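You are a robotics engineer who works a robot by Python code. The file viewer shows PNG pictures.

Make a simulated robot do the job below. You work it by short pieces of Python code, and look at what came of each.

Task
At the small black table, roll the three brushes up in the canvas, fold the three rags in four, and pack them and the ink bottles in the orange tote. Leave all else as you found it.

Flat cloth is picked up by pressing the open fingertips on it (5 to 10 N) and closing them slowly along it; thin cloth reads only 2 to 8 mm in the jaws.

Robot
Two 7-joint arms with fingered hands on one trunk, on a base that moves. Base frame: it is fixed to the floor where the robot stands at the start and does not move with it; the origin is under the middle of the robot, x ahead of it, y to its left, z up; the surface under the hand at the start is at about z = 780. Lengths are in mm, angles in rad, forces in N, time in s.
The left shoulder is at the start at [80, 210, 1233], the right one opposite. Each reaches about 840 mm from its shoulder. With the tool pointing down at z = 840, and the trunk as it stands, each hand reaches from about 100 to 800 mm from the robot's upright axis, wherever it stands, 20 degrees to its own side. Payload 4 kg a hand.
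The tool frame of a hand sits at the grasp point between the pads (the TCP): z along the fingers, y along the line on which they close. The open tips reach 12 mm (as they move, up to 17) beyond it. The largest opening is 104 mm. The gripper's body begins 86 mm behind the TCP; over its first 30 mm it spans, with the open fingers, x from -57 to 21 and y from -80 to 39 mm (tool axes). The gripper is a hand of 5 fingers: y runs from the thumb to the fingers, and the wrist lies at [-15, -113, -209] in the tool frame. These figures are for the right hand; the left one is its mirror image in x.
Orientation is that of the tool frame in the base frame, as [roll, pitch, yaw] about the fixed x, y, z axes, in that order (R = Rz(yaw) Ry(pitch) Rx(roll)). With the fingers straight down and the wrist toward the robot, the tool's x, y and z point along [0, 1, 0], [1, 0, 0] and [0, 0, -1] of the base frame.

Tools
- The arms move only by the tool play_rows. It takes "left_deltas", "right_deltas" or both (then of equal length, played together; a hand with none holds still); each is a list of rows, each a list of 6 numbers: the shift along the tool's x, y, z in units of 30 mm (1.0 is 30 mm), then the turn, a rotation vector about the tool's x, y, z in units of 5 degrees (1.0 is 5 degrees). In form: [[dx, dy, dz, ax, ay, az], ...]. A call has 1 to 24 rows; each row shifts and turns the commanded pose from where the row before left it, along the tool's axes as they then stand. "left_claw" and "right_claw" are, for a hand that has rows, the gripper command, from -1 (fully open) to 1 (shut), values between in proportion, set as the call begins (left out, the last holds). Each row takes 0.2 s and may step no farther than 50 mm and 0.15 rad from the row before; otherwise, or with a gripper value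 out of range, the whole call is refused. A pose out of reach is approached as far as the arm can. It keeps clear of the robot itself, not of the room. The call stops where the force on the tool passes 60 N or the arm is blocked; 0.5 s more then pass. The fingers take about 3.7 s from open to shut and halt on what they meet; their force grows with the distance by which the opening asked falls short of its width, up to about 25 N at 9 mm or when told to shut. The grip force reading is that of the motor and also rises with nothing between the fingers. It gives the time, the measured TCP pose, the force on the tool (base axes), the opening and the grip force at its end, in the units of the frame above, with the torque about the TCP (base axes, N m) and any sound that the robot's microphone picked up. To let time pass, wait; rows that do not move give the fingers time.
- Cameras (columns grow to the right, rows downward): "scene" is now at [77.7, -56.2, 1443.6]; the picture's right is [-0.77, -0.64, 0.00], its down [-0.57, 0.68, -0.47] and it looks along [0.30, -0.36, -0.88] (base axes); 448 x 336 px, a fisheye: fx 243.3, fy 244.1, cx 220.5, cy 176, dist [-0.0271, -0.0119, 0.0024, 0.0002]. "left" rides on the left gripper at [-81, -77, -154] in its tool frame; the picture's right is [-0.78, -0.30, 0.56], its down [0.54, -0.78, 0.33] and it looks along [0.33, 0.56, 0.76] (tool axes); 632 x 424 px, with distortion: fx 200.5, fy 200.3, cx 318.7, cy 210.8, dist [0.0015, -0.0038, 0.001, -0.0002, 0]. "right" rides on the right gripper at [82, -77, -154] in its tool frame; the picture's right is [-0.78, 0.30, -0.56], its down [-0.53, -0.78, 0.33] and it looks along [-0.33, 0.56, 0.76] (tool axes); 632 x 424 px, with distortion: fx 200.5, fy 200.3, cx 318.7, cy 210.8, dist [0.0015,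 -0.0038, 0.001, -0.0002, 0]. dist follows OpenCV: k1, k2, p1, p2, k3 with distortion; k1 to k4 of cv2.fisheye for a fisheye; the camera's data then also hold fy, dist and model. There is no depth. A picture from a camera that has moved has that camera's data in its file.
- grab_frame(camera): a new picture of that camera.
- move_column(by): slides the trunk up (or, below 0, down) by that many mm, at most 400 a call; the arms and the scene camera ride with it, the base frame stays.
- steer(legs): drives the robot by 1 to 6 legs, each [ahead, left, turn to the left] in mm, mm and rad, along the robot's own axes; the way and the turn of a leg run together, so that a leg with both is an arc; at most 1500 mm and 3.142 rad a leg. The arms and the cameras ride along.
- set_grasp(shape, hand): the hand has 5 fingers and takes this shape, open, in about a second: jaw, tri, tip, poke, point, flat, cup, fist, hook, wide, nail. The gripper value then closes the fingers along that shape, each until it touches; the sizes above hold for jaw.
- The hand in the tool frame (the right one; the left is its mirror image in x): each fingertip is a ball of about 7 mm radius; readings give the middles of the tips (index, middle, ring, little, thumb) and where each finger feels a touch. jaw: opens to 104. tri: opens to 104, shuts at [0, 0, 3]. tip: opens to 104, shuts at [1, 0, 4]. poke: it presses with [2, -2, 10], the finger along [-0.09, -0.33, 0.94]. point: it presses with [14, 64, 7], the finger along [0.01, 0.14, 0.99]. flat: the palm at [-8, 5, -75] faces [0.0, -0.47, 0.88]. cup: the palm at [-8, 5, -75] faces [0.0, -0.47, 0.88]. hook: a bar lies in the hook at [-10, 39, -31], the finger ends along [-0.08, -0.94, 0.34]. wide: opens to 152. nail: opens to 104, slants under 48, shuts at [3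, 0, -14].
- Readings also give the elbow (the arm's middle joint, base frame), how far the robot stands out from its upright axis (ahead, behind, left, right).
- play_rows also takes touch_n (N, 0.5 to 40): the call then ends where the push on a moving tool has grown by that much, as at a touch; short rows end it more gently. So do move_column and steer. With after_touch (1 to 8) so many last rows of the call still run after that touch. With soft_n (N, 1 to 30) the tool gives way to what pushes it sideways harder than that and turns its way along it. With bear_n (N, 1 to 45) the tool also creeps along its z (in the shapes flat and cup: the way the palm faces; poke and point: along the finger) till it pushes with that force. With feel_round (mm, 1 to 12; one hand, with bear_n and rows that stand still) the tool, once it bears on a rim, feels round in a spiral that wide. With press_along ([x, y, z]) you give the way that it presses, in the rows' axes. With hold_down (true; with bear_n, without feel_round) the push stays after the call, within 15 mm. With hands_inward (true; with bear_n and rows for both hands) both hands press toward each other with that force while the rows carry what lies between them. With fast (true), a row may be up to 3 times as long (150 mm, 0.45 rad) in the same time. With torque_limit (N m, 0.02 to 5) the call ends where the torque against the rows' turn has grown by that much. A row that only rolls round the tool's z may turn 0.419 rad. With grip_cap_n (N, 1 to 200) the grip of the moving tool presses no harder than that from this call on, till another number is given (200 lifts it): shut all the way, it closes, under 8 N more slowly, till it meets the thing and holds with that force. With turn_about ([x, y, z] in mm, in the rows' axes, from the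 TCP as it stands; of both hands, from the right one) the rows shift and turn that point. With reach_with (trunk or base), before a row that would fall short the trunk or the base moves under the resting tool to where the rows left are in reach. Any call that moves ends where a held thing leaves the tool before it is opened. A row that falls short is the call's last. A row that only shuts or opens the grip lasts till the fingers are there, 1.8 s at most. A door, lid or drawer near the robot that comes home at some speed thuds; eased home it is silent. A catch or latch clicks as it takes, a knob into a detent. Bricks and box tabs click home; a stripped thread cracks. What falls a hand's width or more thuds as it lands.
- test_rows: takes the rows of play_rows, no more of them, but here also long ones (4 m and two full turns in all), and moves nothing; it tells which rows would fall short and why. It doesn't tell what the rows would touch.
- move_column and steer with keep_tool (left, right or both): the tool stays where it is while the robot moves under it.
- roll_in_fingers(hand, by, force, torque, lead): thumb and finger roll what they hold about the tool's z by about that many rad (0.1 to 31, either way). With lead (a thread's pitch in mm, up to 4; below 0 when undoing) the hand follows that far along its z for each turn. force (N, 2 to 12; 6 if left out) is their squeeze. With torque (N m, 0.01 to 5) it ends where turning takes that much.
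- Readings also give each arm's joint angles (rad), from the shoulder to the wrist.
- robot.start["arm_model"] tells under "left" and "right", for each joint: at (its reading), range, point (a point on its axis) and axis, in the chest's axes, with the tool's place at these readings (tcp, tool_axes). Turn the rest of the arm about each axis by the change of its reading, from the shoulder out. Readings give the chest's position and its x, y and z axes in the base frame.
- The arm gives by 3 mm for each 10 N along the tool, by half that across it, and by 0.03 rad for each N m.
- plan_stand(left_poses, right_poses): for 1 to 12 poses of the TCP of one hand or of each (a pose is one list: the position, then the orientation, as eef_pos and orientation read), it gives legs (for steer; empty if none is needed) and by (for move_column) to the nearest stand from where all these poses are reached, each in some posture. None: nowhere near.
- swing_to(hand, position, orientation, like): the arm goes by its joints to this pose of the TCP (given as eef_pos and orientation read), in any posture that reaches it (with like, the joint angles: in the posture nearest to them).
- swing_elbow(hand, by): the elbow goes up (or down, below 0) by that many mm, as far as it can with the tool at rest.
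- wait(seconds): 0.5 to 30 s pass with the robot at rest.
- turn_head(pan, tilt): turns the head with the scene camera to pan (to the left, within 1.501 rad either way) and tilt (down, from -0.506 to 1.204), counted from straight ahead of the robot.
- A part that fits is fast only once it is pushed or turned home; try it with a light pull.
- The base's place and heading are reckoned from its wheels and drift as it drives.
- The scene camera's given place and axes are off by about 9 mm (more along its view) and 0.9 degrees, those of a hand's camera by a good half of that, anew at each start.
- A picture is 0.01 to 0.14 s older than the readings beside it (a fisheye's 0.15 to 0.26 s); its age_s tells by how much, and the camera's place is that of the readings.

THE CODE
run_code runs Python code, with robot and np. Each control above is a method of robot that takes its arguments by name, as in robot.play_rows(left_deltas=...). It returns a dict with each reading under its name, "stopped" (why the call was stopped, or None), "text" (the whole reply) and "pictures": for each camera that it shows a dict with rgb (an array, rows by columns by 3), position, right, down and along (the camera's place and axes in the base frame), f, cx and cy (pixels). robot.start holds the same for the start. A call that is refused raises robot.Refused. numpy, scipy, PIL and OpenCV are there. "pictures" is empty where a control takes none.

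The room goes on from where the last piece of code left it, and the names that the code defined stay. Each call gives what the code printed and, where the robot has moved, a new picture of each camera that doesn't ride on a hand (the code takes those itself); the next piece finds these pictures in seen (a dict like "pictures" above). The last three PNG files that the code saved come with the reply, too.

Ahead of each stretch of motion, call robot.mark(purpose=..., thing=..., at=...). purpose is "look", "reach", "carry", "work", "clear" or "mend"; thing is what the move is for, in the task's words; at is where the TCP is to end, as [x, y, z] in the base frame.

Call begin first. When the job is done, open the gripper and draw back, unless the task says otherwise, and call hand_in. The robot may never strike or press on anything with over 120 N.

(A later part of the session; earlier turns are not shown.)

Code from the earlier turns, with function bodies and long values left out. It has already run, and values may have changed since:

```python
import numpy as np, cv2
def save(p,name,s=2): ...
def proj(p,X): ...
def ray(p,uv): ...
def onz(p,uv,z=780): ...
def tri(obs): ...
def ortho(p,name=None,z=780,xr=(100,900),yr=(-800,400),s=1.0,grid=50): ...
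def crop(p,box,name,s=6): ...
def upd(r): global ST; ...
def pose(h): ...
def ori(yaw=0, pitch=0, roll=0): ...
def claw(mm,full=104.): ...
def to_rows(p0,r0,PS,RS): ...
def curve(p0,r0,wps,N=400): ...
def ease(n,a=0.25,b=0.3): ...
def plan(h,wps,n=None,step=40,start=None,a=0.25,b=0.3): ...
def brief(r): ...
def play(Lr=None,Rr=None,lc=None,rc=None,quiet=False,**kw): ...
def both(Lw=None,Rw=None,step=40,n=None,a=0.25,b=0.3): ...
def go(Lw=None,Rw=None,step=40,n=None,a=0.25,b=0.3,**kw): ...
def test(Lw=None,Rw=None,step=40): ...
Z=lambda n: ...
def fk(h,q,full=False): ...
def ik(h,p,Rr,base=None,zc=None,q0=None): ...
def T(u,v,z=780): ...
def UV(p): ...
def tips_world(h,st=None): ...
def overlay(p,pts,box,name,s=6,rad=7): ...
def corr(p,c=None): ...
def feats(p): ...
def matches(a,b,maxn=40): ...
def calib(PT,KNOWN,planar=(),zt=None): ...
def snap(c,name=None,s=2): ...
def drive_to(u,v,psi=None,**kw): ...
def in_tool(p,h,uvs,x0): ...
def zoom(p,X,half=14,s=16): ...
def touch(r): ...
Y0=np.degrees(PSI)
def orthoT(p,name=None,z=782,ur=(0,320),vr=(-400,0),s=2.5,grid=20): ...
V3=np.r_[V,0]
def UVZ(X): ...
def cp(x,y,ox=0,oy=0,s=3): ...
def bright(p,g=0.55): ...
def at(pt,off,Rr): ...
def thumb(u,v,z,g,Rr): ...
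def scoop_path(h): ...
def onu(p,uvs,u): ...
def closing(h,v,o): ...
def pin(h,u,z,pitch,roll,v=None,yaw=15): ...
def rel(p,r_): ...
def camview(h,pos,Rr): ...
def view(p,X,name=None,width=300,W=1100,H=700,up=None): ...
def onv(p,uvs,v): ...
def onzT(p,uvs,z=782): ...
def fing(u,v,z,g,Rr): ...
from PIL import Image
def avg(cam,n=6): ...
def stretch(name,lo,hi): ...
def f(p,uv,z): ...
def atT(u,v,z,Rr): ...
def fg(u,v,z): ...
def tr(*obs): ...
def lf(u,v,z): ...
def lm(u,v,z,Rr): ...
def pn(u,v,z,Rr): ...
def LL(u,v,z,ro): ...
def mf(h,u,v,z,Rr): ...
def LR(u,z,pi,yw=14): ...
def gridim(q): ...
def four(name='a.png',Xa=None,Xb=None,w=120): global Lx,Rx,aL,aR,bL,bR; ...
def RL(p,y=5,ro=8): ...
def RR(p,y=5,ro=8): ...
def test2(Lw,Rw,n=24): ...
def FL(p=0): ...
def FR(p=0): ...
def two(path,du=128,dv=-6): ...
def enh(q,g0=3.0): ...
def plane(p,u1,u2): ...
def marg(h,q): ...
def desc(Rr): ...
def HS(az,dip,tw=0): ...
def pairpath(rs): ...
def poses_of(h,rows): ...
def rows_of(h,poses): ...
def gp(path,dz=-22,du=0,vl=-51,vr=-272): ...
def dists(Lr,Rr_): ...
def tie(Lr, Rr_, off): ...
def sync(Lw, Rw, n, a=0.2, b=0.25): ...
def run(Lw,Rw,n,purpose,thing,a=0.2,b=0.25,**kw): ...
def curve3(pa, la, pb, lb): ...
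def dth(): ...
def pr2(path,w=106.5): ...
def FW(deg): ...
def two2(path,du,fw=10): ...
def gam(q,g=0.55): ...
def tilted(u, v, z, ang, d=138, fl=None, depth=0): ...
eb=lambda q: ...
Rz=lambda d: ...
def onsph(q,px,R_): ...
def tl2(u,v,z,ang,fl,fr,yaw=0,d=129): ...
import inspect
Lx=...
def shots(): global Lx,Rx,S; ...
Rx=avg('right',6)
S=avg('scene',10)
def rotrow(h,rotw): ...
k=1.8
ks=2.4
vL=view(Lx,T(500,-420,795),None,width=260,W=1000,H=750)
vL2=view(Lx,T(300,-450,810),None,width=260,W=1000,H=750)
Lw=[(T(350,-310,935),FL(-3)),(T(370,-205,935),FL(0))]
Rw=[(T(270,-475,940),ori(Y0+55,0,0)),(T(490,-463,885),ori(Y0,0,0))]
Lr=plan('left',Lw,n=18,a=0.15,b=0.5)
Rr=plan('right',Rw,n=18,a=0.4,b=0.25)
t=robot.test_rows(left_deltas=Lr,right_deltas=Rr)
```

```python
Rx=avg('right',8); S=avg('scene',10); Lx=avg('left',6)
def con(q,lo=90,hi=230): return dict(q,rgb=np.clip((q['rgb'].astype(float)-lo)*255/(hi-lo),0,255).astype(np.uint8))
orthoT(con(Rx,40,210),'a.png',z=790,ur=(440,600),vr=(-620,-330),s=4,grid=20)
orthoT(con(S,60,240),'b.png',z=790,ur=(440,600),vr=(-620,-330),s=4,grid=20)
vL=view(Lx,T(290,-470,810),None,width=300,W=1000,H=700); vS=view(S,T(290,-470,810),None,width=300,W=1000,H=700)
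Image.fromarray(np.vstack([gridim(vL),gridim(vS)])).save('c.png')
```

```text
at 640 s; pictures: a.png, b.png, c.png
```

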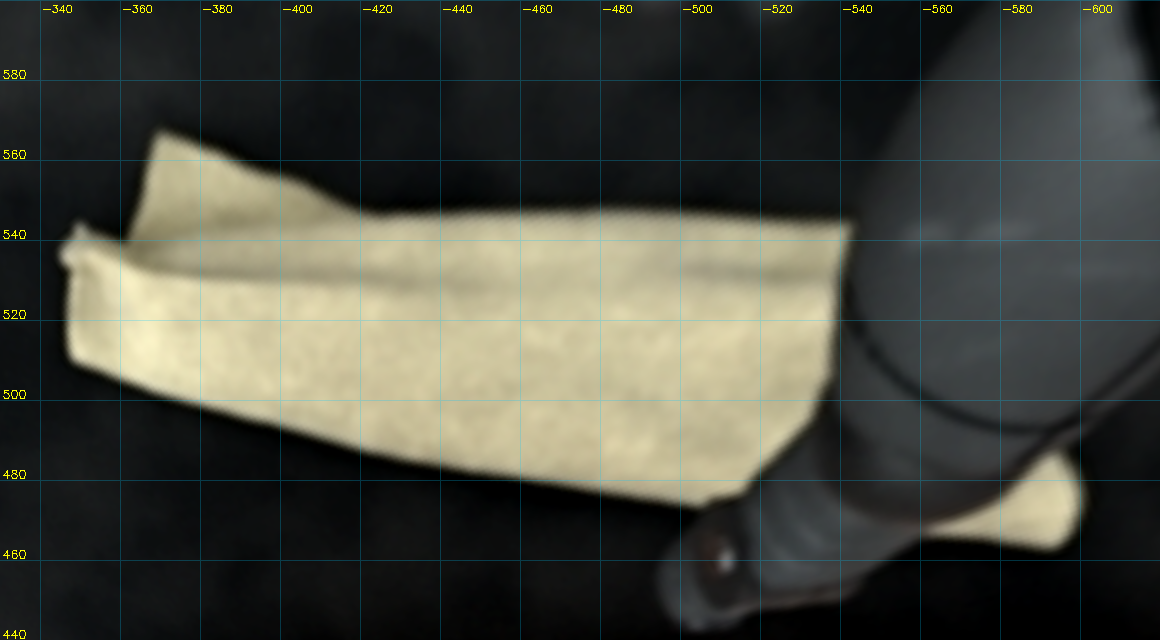

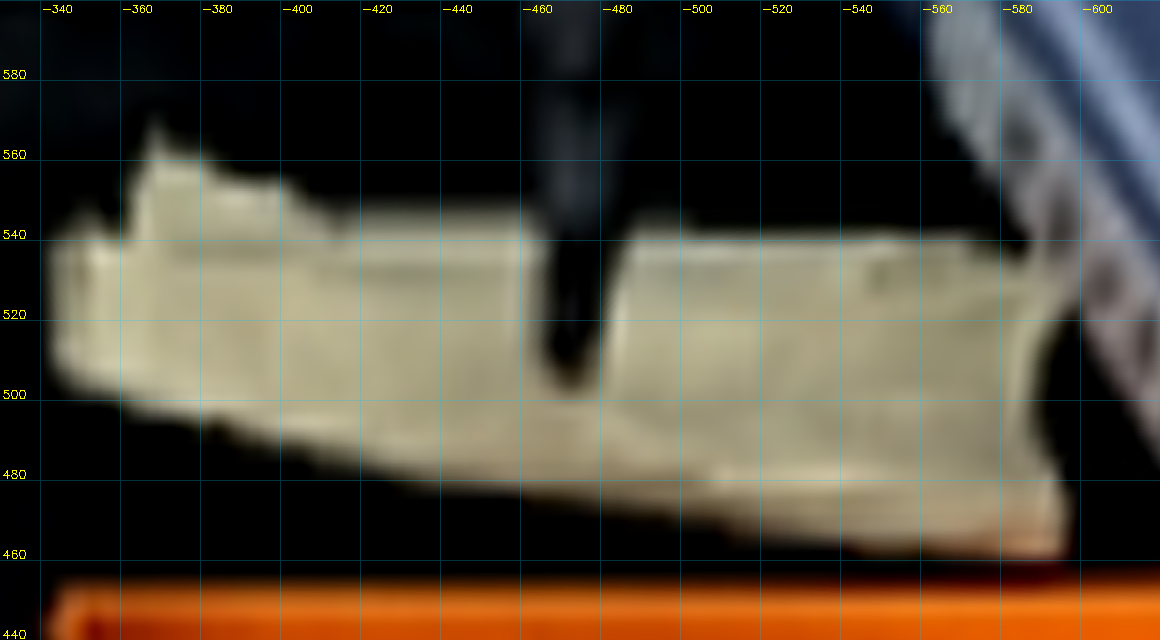

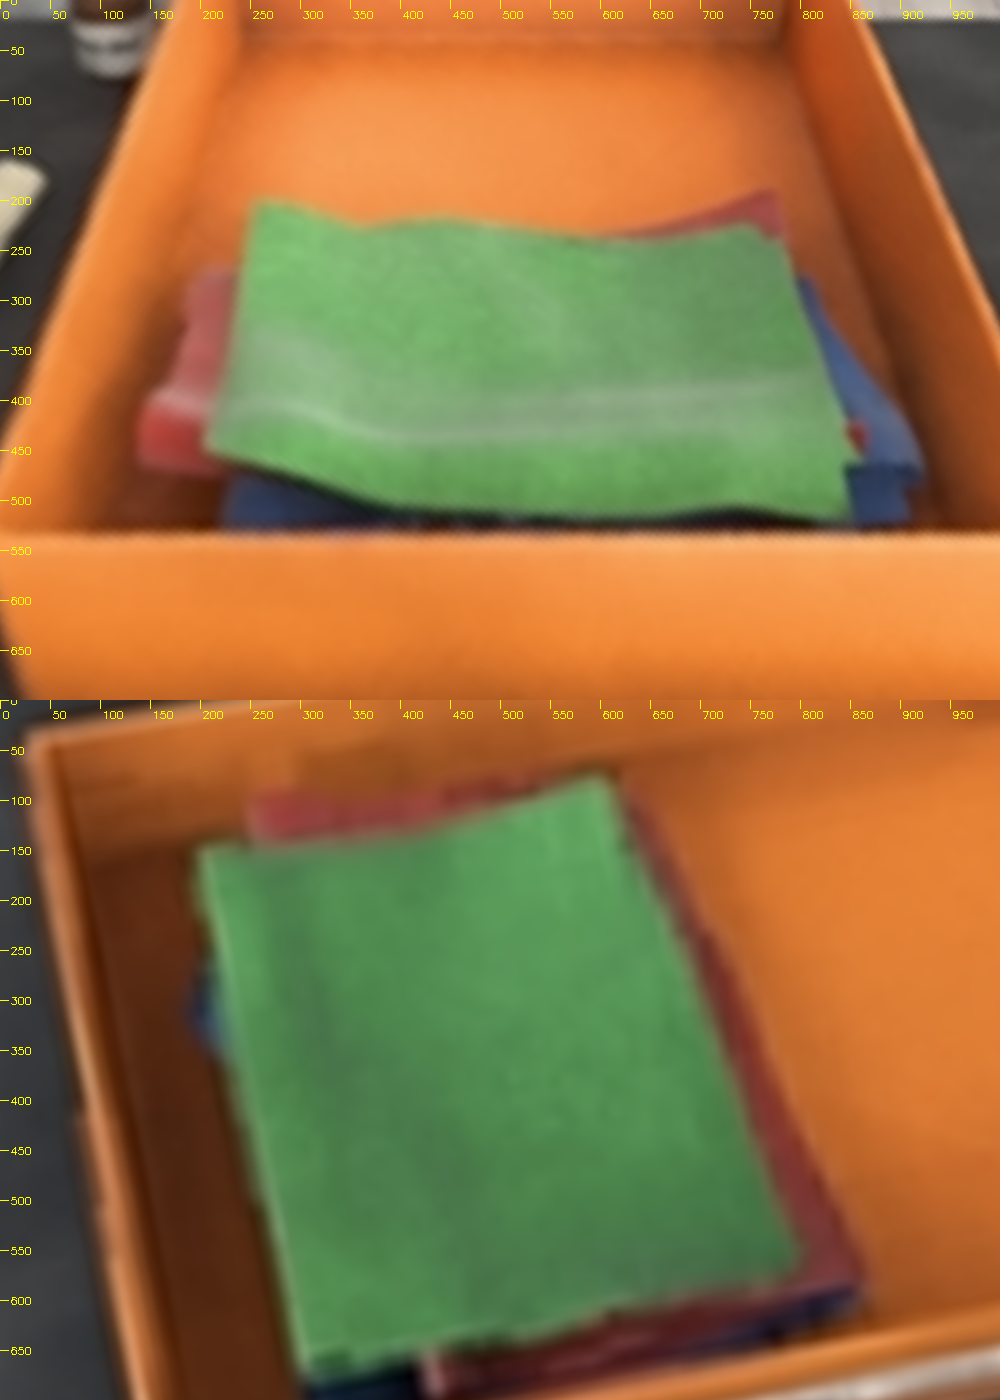

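```python
for nm_,a_,b_ in (('g far-left',(205,445),(198,147)),('g far-right',(255,200),(605,75)),('g near-left',(848,515),(305,675)),('g near-right',(752,226),(797,567)),('r far-left',(140,440),(250,105)),('r near-right',(775,190),(860,575))):
    print(nm_,tr((vL,a_),(vS,b_)))
Rg=ori(Y0-3,0,0)
robot.mark(purpose='reach',thing='canvas roll',at=[float(x) for x in T(517,-463,793)])
r=go(None,[(T(514,-463,845),Rg),(T(517,-463,799),Rg)],n=9,rc=claw(74),quiet=True)
r=play(None,Z(4),bear_n=4)
print(np.round([UVZ(x) for x in tips_world('right')],0).tolist())
Rx=avg('right',5); Lx=avg('left',4); S=avg('scene',5)
vR=view(Rx,T(517,-463,792),None,width=220,W=1100,H=750); Image.fromarray(gridim(vR)).save('a.png')
vS=view(S,T(517,-463,792),None,width=320,W=1100,H=600); Image.fromarray(gridim(vS)).save('b.png')
```

```text
g far-left (array([ 361.6, -393.4,  841.4]), ([1.0, 1.0],))
g far-right (array([ 367.7, -520.7,  829.9]), ([0.4, 0.4],))
g near-left (array([ 199.3, -394.8,  815.4]), ([1.3, 1.3],))
g near-right (array([ 204.2, -538.7,  807.3]), ([1.0, 1.0],))
r far-left (array([ 383.6, -411.6,  826.4]), ([0.9, 0.9],))
r near-right (array([ 195.3, -554.1,  812.2]), ([0.4, 0.4],))
t=644.0 stopped=None
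 left [736.1, -95.8, 935.4] [-3.138, 0.002, -0.096] F[-0.4, -1.1, 0.2] gap 35.6 gf 0.0 q[0.62, 1.037, -0.953, 1.1, -1.717, 1.607, 1.878] el[487.0, 120.0, 1070.0]
 right [856.9, -368.4, 792.0] [-3.135, 0.0, 1.415] F[-1.4, -0.5, 0.2] gap 73.5 gf 0.1 q[0.038, 0.967, -0.993, 0.607, 0.363, -0.831, 0.728] el[470.0, -487.0, 1053.0]
  # left_mean force: [-0.3, -1.03, 0.07]
  # right_mean force: [-0.38, 0.11, 0.06]
  # right joints allow a turn about the tool's z of: [0.698, -0.873]
 base [171.4, -220.5, -0.104] chest z 1232.5
[[561.0, -460.0, 788.0], [560.0, -476.0, 788.0], [560.0, -495.0, 791.0], [560.0, -509.0, 806.0], [473.0, -461.0, 790.0]]
at 644 s; pictures: scene, a.png, b.png
```

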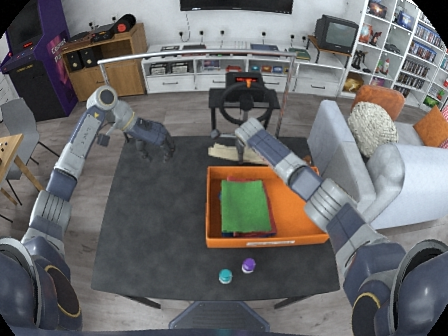

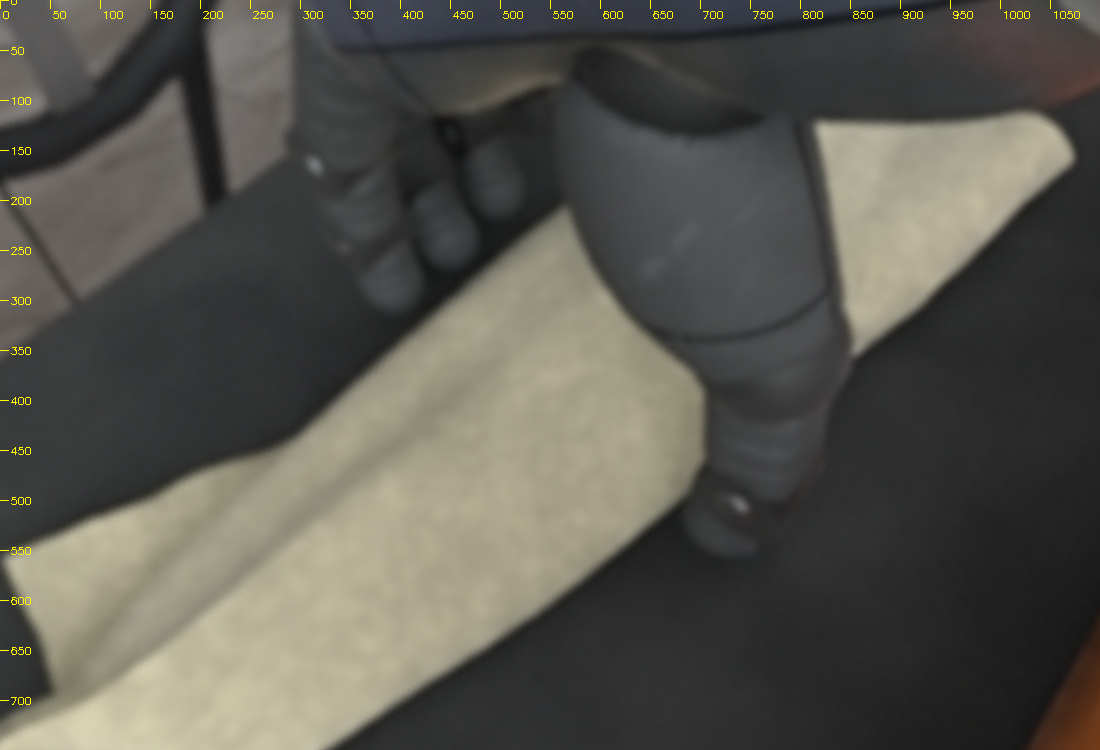

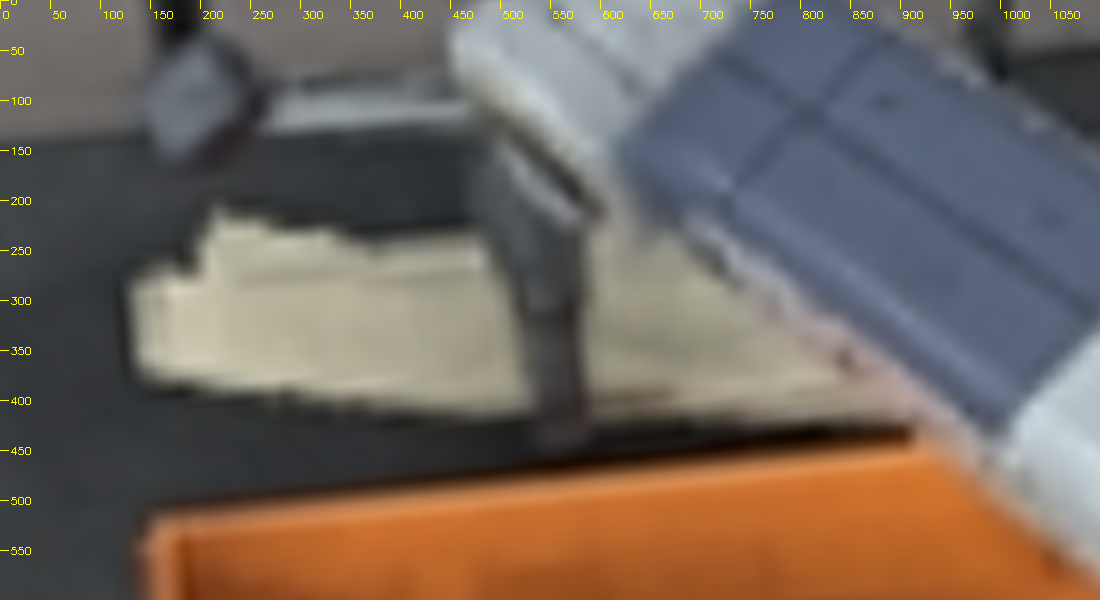

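```python
robot.mark(purpose='reach',thing='canvas roll',at=[float(x) for x in pose('right')[0]])
r=play(None,[rotrow('right',-V3*np.radians(1.5))]+Z(13),rc=1,bear_n=3,grip_cap_n=12)
print(np.round([UVZ(x) for x in tips_world('right')],0).tolist(),dth())
Rx=avg('right',5); Lx=avg('left',4); S=avg('scene',5)
vR=view(Rx,T(517,-450,792),None,width=260,W=1100,H=750); Image.fromarray(gridim(vR)).save('a.png')
vS=view(S,T(517,-463,792),None,width=320,W=1100,H=600); Image.fromarray(gridim(vS)).save('b.png')
```

```text
t=647.3 stopped=None
 left [735.7, -95.8, 935.7] [-3.138, 0.0, -0.096] F[-0.2, -1.0, 0.1] gap 35.6 gf 0.1 q[0.618, 1.037, -0.953, 1.098, -1.717, 1.607, 1.876] el[488.0, 120.0, 1070.0]
 right [857.5, -367.6, 794.8] [3.114, -0.002, 1.417] F[-1.2, 0.4, 5.6] gap 2.3 gf 12.0 q[0.056, 0.948, -1.004, 0.648, 0.318, -0.819, 0.764] el[465.0, -490.0, 1049.0]
  # left_mean force: [-0.32, -1.04, 0.06]
  # right_mean force: [-0.79, 0.78, 2.92]
  # right joints allow a turn about the tool's z of: [0.698, -0.873]
 base [171.4, -220.5, -0.104] chest z 1232.6
[[526.0, -457.0, 790.0], [521.0, -474.0, 790.0], [518.0, -491.0, 794.0], [517.0, -506.0, 807.0], [499.0, -462.0, 790.0]] [49.4 26.5]
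at 649 s; pictures: scene, a.png, b.png
```

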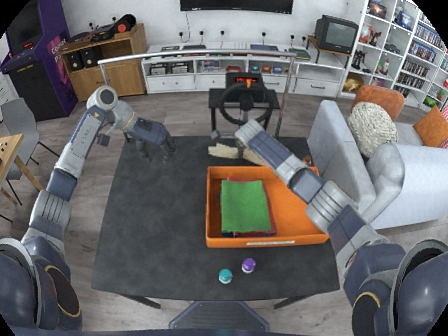

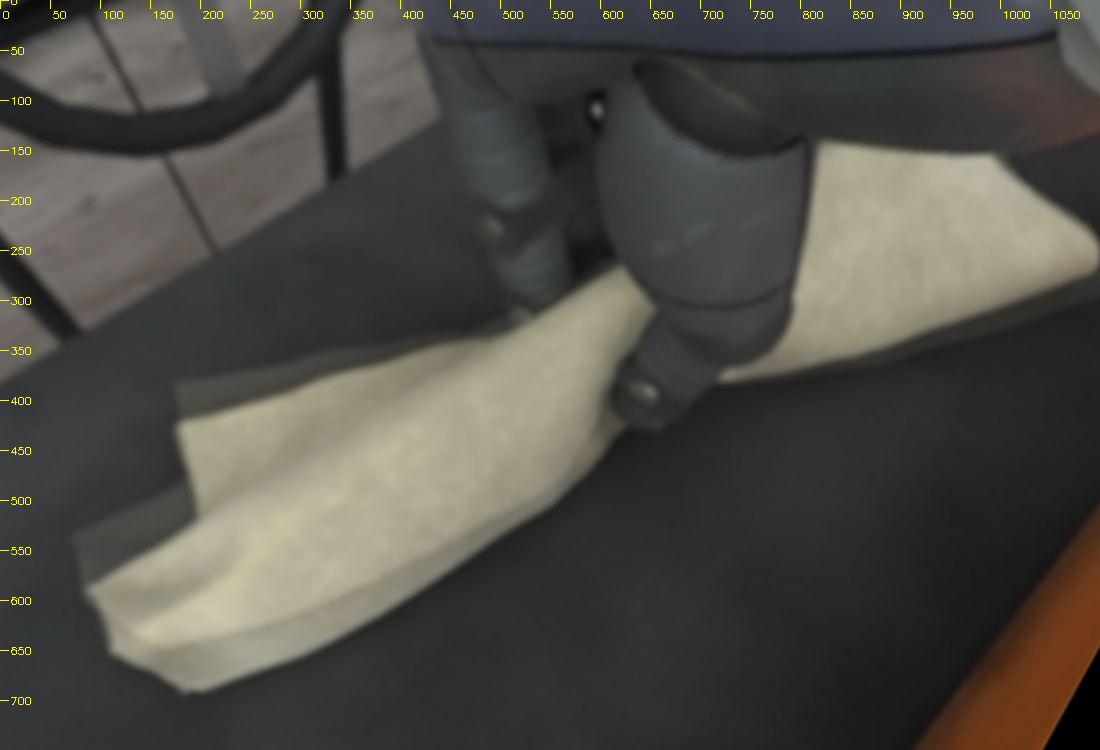

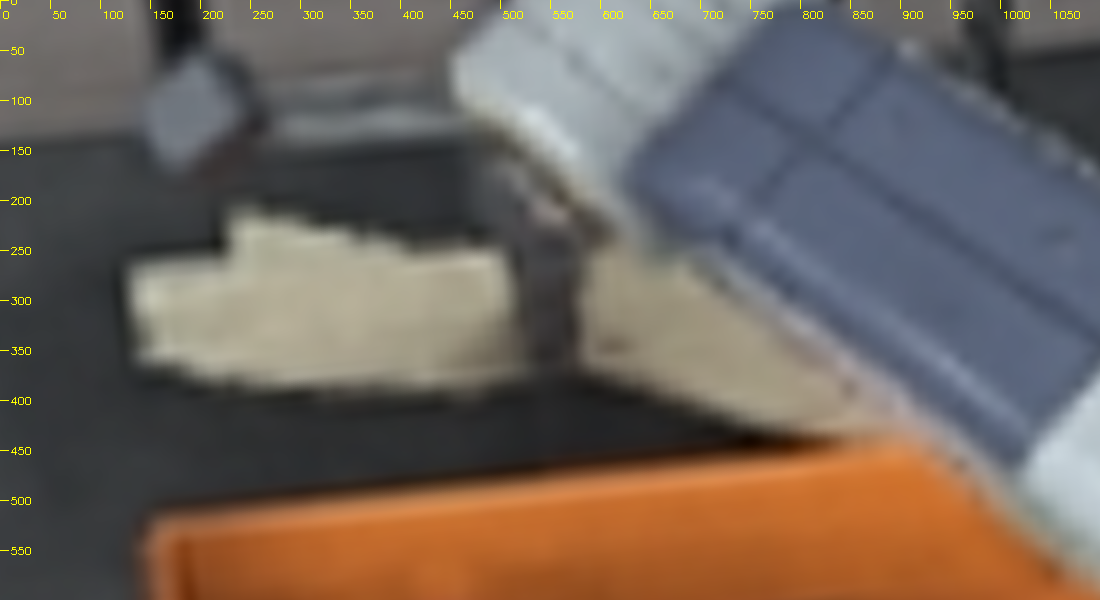

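```python
p0,r0=pose('right'); u0,v0,z0=UVZ(p0)
robot.mark(purpose='carry',thing='canvas roll',at=[float(x) for x in T(u0-15,v0-5,935)])
r=go(None,[(T(u0,v0,830),r0),(T(u0-15,v0-5,935),r0)],n=14,a=0.5,b=0.25)
print(np.round([UVZ(x) for x in tips_world('right')],0).tolist(),dth())
Rx=avg('right',5); Lx=avg('left',4); S=avg('scene',6)
X=pose('right')[0]-[0,0,15]
vR=view(Rx,X+10*V3,None,width=300,W=1100,H=750); Image.fromarray(gridim(vR)).save('a.png')
vS=view(S,X,None,width=320,W=1100,H=600); Image.fromarray(gridim(vS)).save('b.png')
vL=view(Lx,X,None,width=260,W=1000,H=750); Image.fromarray(gridim(vL)).save('c.png')
```

```text
t=652.0 stopped=None
 left [736.1, -95.9, 935.4] [-3.138, 0.002, -0.096] F[-0.2, -0.5, 0.3] gap 35.6 gf 0.0 q[0.618, 1.037, -0.955, 1.1, -1.717, 1.607, 1.876] el[487.0, 120.0, 1070.0]
 right [842.1, -372.2, 932.0] [3.117, -0.002, 1.417] F[-0.3, 1.6, -2.4] gap 0.0 gf 11.3 q[0.195, 1.045, -0.965, 1.054, 0.384, -1.223, 0.709] el[472.0, -526.0, 1072.0]
  # right_touch: [[6.2, -0.1, -7.1], [-11.1, -2.5, -2.4], -, -, -]
  # right joints allow a turn about the tool's z of: [1.222, -1.396]
 base [171.4, -220.5, -0.104] chest z 1232.7
[[506.0, -463.0, 928.0], [501.0, -480.0, 928.0], [503.0, -497.0, 932.0], [502.0, -512.0, 944.0], [486.0, -468.0, 928.0]] [49.4 20.2]
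at 652 s; pictures: scene, a.png, b.png, c.png
```

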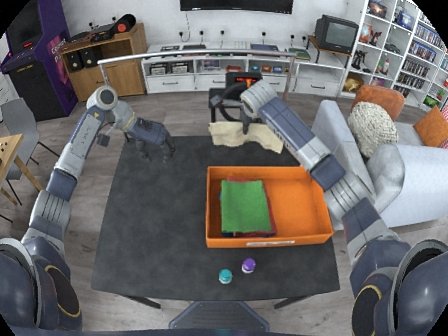

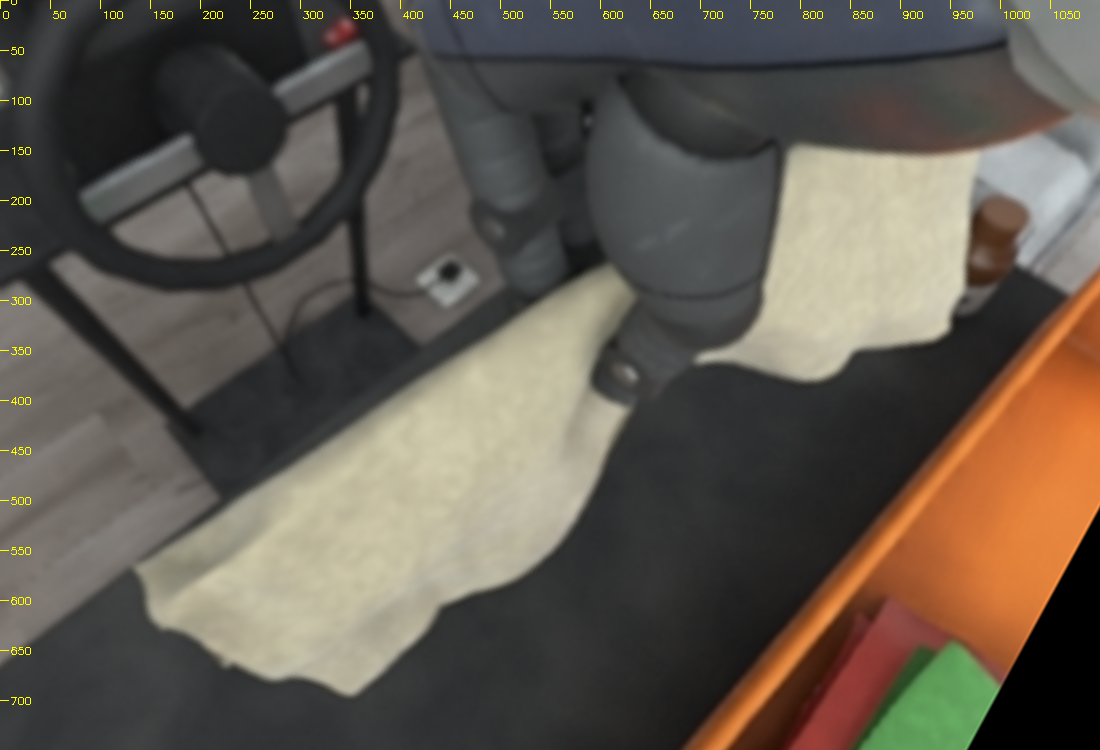

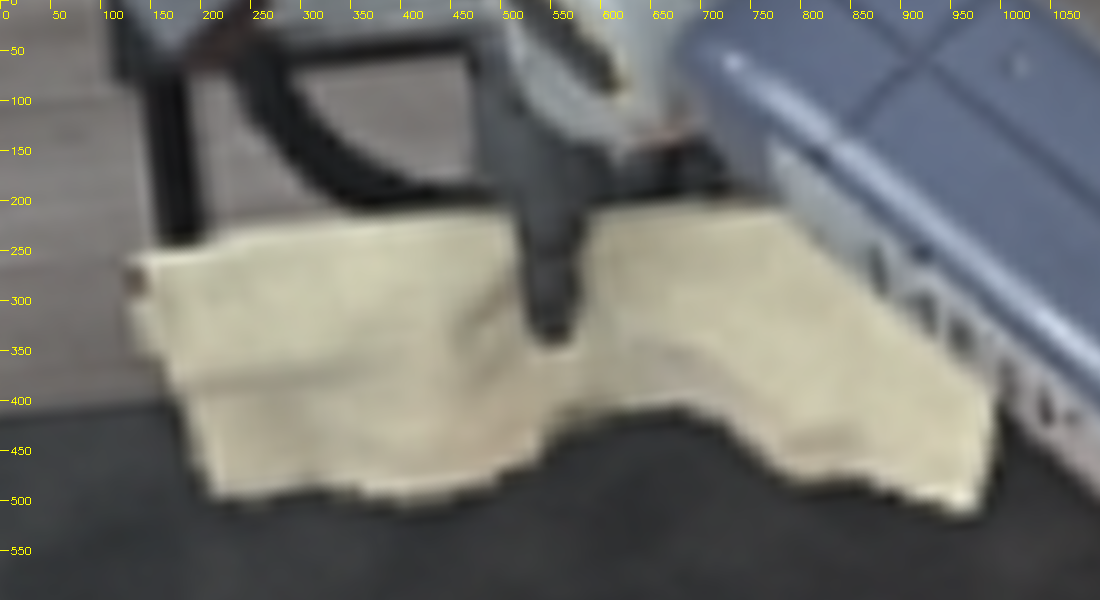

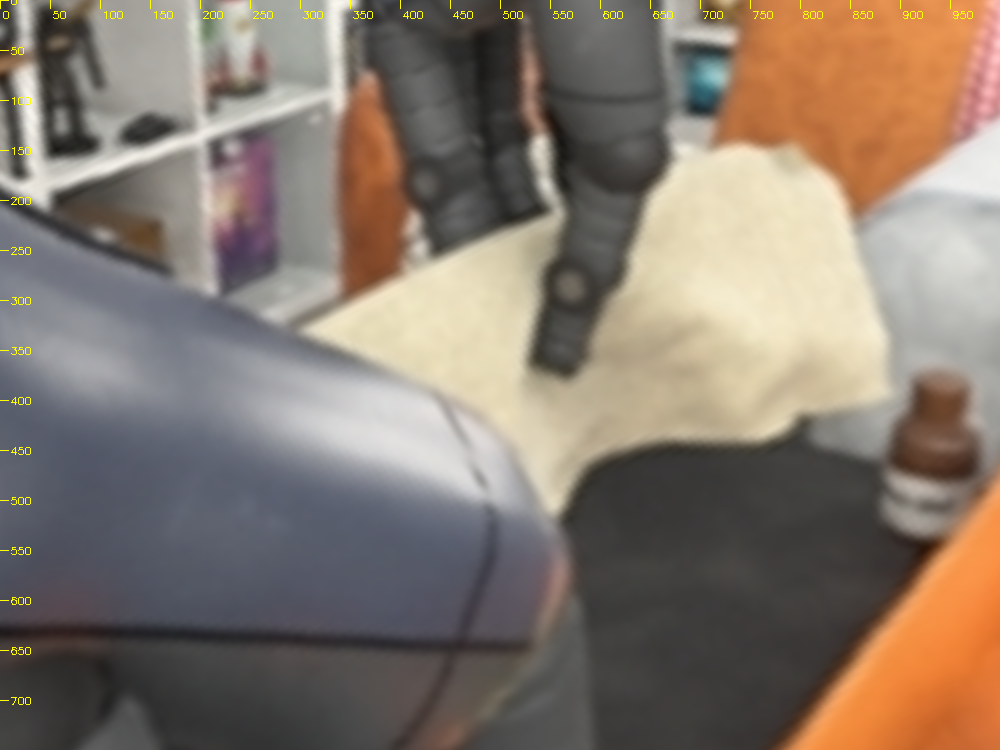

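```python
print('left top',tr((vS,(128,260)),(vR,(135,568))))
print('left tail corner',tr((vS,(212,495)),(vR,(350,693))))
print('right tail corner',tr((vS,(968,510)),(vR,(950,330)),(vL,(888,395))))
print('right side',tr((vS,(995,400)),(vL,(845,215))))
print('top line',[f(vS,[p],z)[0].tolist() for p in ((130,258),(300,228),(500,212),(600,208),(770,207)) for z in (950,)])
print('top line L',[f(vL,[p],z)[0].tolist() for p in ((300,328),(420,262),(550,213),(680,155),(790,148)) for z in (950,)])
for a_,b_ in (((300,228),None),):
    pass
vR2=view(Rx,T(525,-355,940),None,width=90,W=800,H=600); vS2=view(S,T(525,-355,940),None,width=90,W=800,H=600)
Image.fromarray(np.hstack([gridim(vR2),gridim(vS2)])).save('a.png')
```

```text
left top (array([ 529.8, -350.5,  922.3]), ([2.2, 2.2],))
left tail corner (array([ 489.3, -366.7,  863. ]), ([0.9, 0.9],))
right tail corner (array([ 436.1, -581.1,  884.7]), ([1.5, 1.2, 0.7],))
right side (array([ 447.2, -584.2,  930.9]), ([10.5, 10.5],))
top line [[501.6, -351.1], [507.5, -398.9], [506.5, -455.3], [504.3, -483.6], [498.1, -531.5]]
top line L [[513.9, -402.2], [516.8, -453.7], [509.9, -505.9], [506.3, -577.2], [481.2, -602.4]]
at 652 s; pictures: a.png
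```

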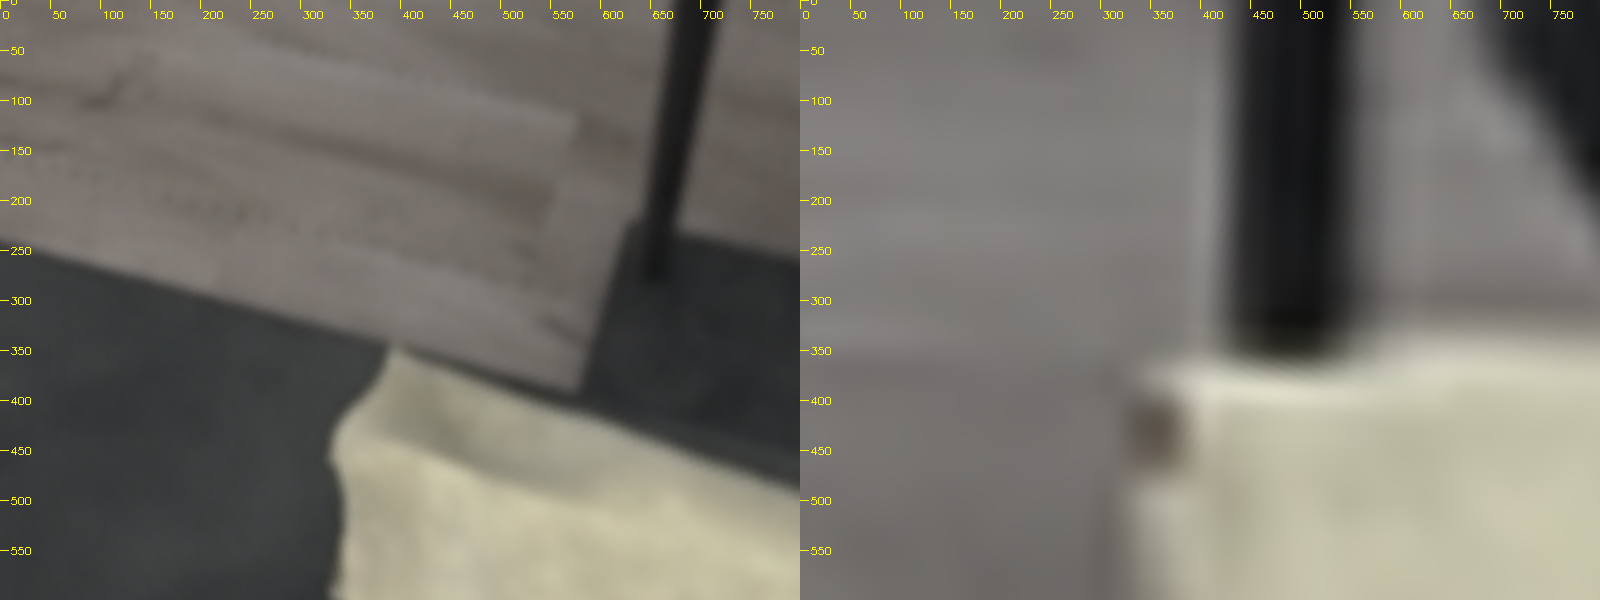

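```python
def Rc(p,y=7,ro=8): return FW(p)*ori(Y0+y,0,ro)
W1=[(T(470,-475,955),Rc(1,0,3)),(T(390,-487,945),Rc(0,6,7)),(T(345,-489,908),Rc(0))]
W2=[(T(305,-489,870),Rc(-8)),(T(270,-489,845),Rc(-18)),(T(250,-489,833),Rc(-25))]
ok=test2(None,W1) and test2(None,W1+W2+[(T(270,-489,843),Rc(-25)),(T(275,-489,900),Rc(-15))])
if ok:
    robot.mark(purpose='carry',thing='canvas roll',at=[float(x) for x in W2[-1][0]])
    r=go(None,W1,n=14)
    print(np.round([UVZ(x) for x in tips_world('right')],0).tolist(),dth())
    Rx=avg('right',5); Lx=avg('left',4); S=avg('scene',6)
    X=pose('right')[0]-[0,0,25]
    vR=view(Rx,X+10*V3,None,width=320,W=1100,H=750); Image.fromarray(gridim(vR)).save('a.png')
    vS=view(S,X,None,width=360,W=1100,H=700); Image.fromarray(gridim(vS)).save('b.png')
    vL=view(Lx,X,None,width=260,W=1000,H=750); Image.fromarray(gridim(vL)).save('c.png')
```

```text
every row is in reach
every row is in reach
t=655.4 stopped=None
 left [736.1, -96.1, 935.5] [-3.138, 0.002, -0.096] F[0.1, -0.7, -0.1] gap 35.6 gf 0.0 q[0.616, 1.038, -0.953, 1.098, -1.717, 1.609, 1.876] el[488.0, 120.0, 1070.0]
 right [682.4, -375.7, 908.5] [-3.14, -0.136, 1.592] F[1.5, -0.7, 0.4] gap 0.0 gf 12.3 q[0.661, 0.599, -1.096, 1.752, 0.386, -1.353, 0.511] el[338.0, -561.0, 979.0]
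  # right_touch: [[6.5, 0.7, -7.0], [-11.3, -3.3, -2.7], -, -, -]
  # right joints allow a turn about the tool's z of: [1.222, -3.316]
 base [171.4, -220.5, -0.104] chest z 1232.1
[[346.0, -481.0, 906.0], [344.0, -499.0, 903.0], [349.0, -516.0, 904.0], [353.0, -532.0, 914.0], [327.0, -488.0, 905.0]] [49.4 19.8]
at 656 s; pictures: scene, a.png, b.png, c.png
```

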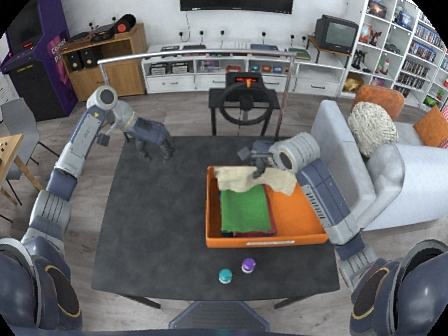

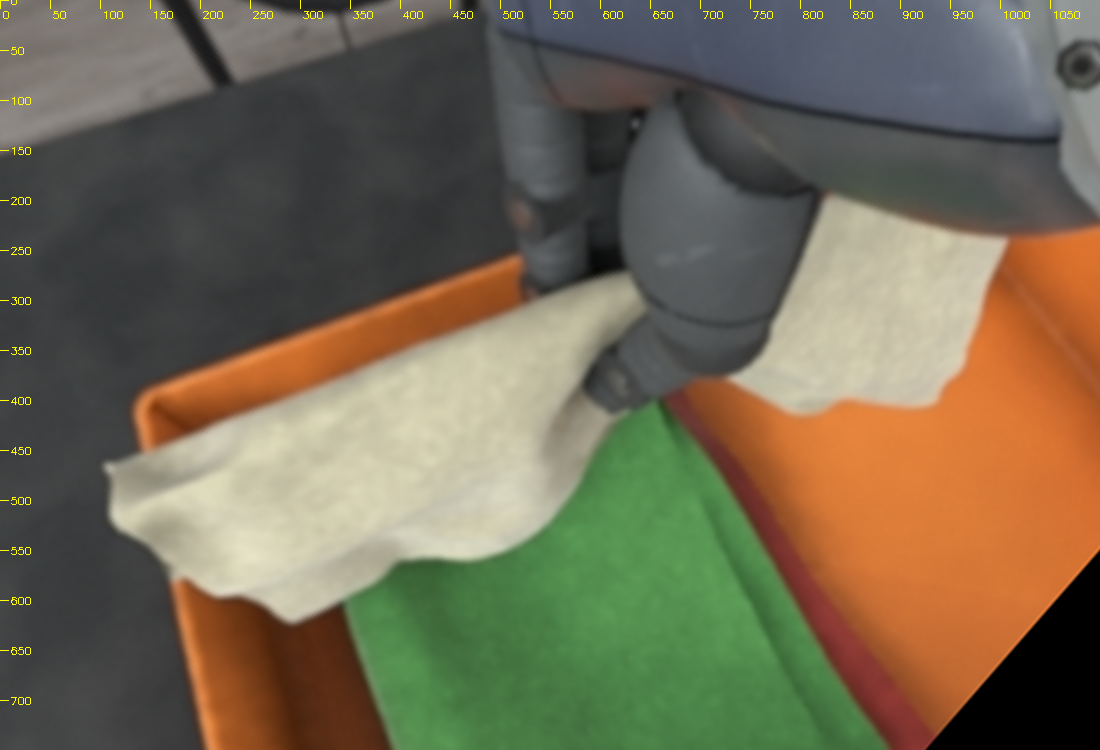

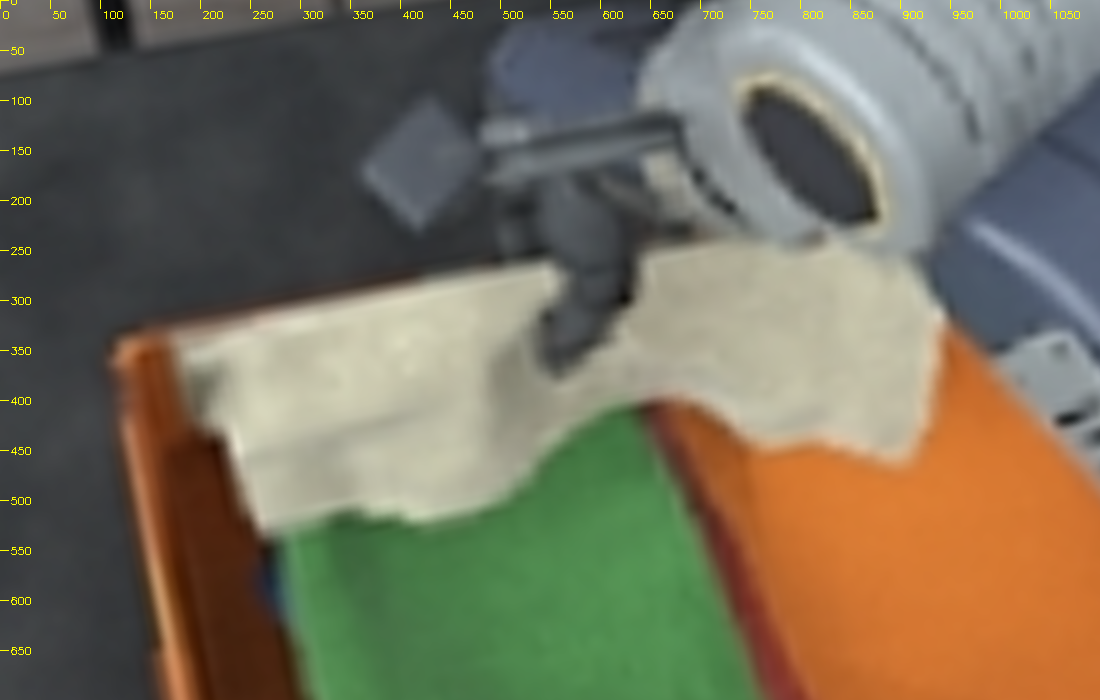

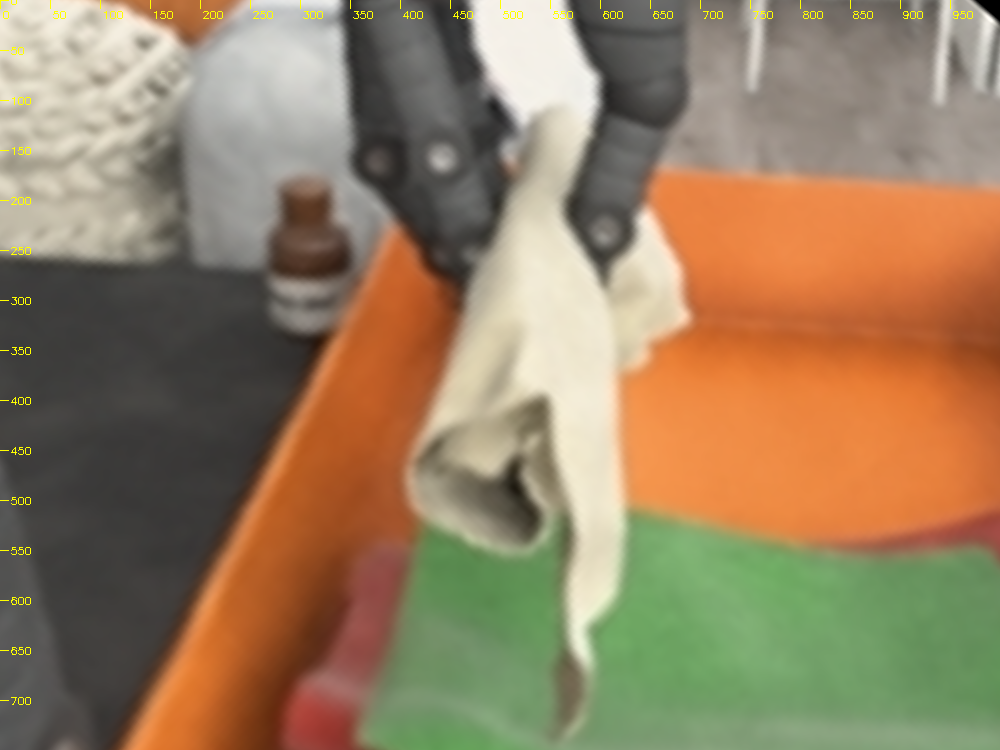

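```python
print('left far',tr((vR,(107,467)),(vS,(178,345)),(vL,(412,470))))
print('left top',tr((vR,(112,510)),(vL,(545,398))))
print('tail corner',tr((vR,(292,622)),(vS,(265,538)),(vL,(560,738))))
print('right tail corner',tr((vR,(935,403)),(vS,(908,463)),(vL,(690,320))))
print('rim corner',tr((vR,(140,405)),(vS,(118,348))))
```

```text
left far (array([ 343.1, -373.5,  926.3]), ([1.3, 1.8, 0.9],))
left top (array([ 322.6, -381.5,  941.6]), ([3.3, 3.3],))
tail corner (array([ 314. , -385.5,  854.8]), ([1.5, 1.3, 1.9],))
right tail corner (array([ 298.7, -602. ,  845.2]), ([1.0, 0.9, 0.3],))
rim corner (array([ 409.6, -348.8,  839.4]), ([1.5, 1.5],))
at 656 s; pictures: none, as the robot has not moved
```

```python
W2=[(T(315,-489,880),Rc(-5)),(T(275,-489,849),Rc(-16,7,7)),(T(250,-489,834),Rc(-25,7,6))]
robot.mark(purpose='carry',thing='canvas roll',at=[float(x) for x in W2[-1][0]])
r=go(None,W2,n=16,touch_n=8)
def rollviews(X=None):
    global Rx,Lx,S,vR,vS,vL
    Rx=avg('right',5); Lx=avg('left',4); S=avg('scene',6)
    X=pose('right')[0] if X is None else X
    vR=view(Rx,X+10*V3,None,width=320,W=1100,H=750); Image.fromarray(gridim(vR)).save('a.png')
    vS=view(S,X,None,width=360,W=1100,H=700); Image.fromarray(gridim(vS)).save('b.png')
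    vL=view(Lx,X,None,width=260,W=1000,H=750); Image.fromarray(gridim(vL)).save('c.png')
print(np.round([UVZ(x) for x in tips_world('right')],0).tolist(),dth()); rollviews()
```

```text
t=661.6 stopped=None
 left [736.0, -96.0, 935.5] [-3.138, 0.002, -0.096] F[0.0, -1.0, 0.1] gap 35.6 gf 0.0 q[0.616, 1.037, -0.955, 1.096, -1.717, 1.607, 1.874] el[488.0, 120.0, 1070.0]
 right [588.9, -365.9, 833.7] [-2.707, -0.152, 1.537] F[0.1, -0.1, 0.2] gap 0.0 gf 11.6 q[0.686, 0.504, -1.143, 1.663, 0.51, -1.593, 0.503] el[318.0, -547.0, 966.0]
  # right_touch: [[6.5, 0.3, -7.2], -, -, -, [1.4, -11.8, -7.4]]
  # right joints allow a turn about the tool's z of: [2.443, -2.443]
 base [171.4, -220.5, -0.104] chest z 1232.8
[[251.0, -481.0, 831.0], [249.0, -499.0, 830.0], [253.0, -516.0, 828.0], [260.0, -531.0, 836.0], [235.0, -488.0, 838.0]] [49.4 18.9]
at 662 s; pictures: scene, a.png, b.png, c.png
```

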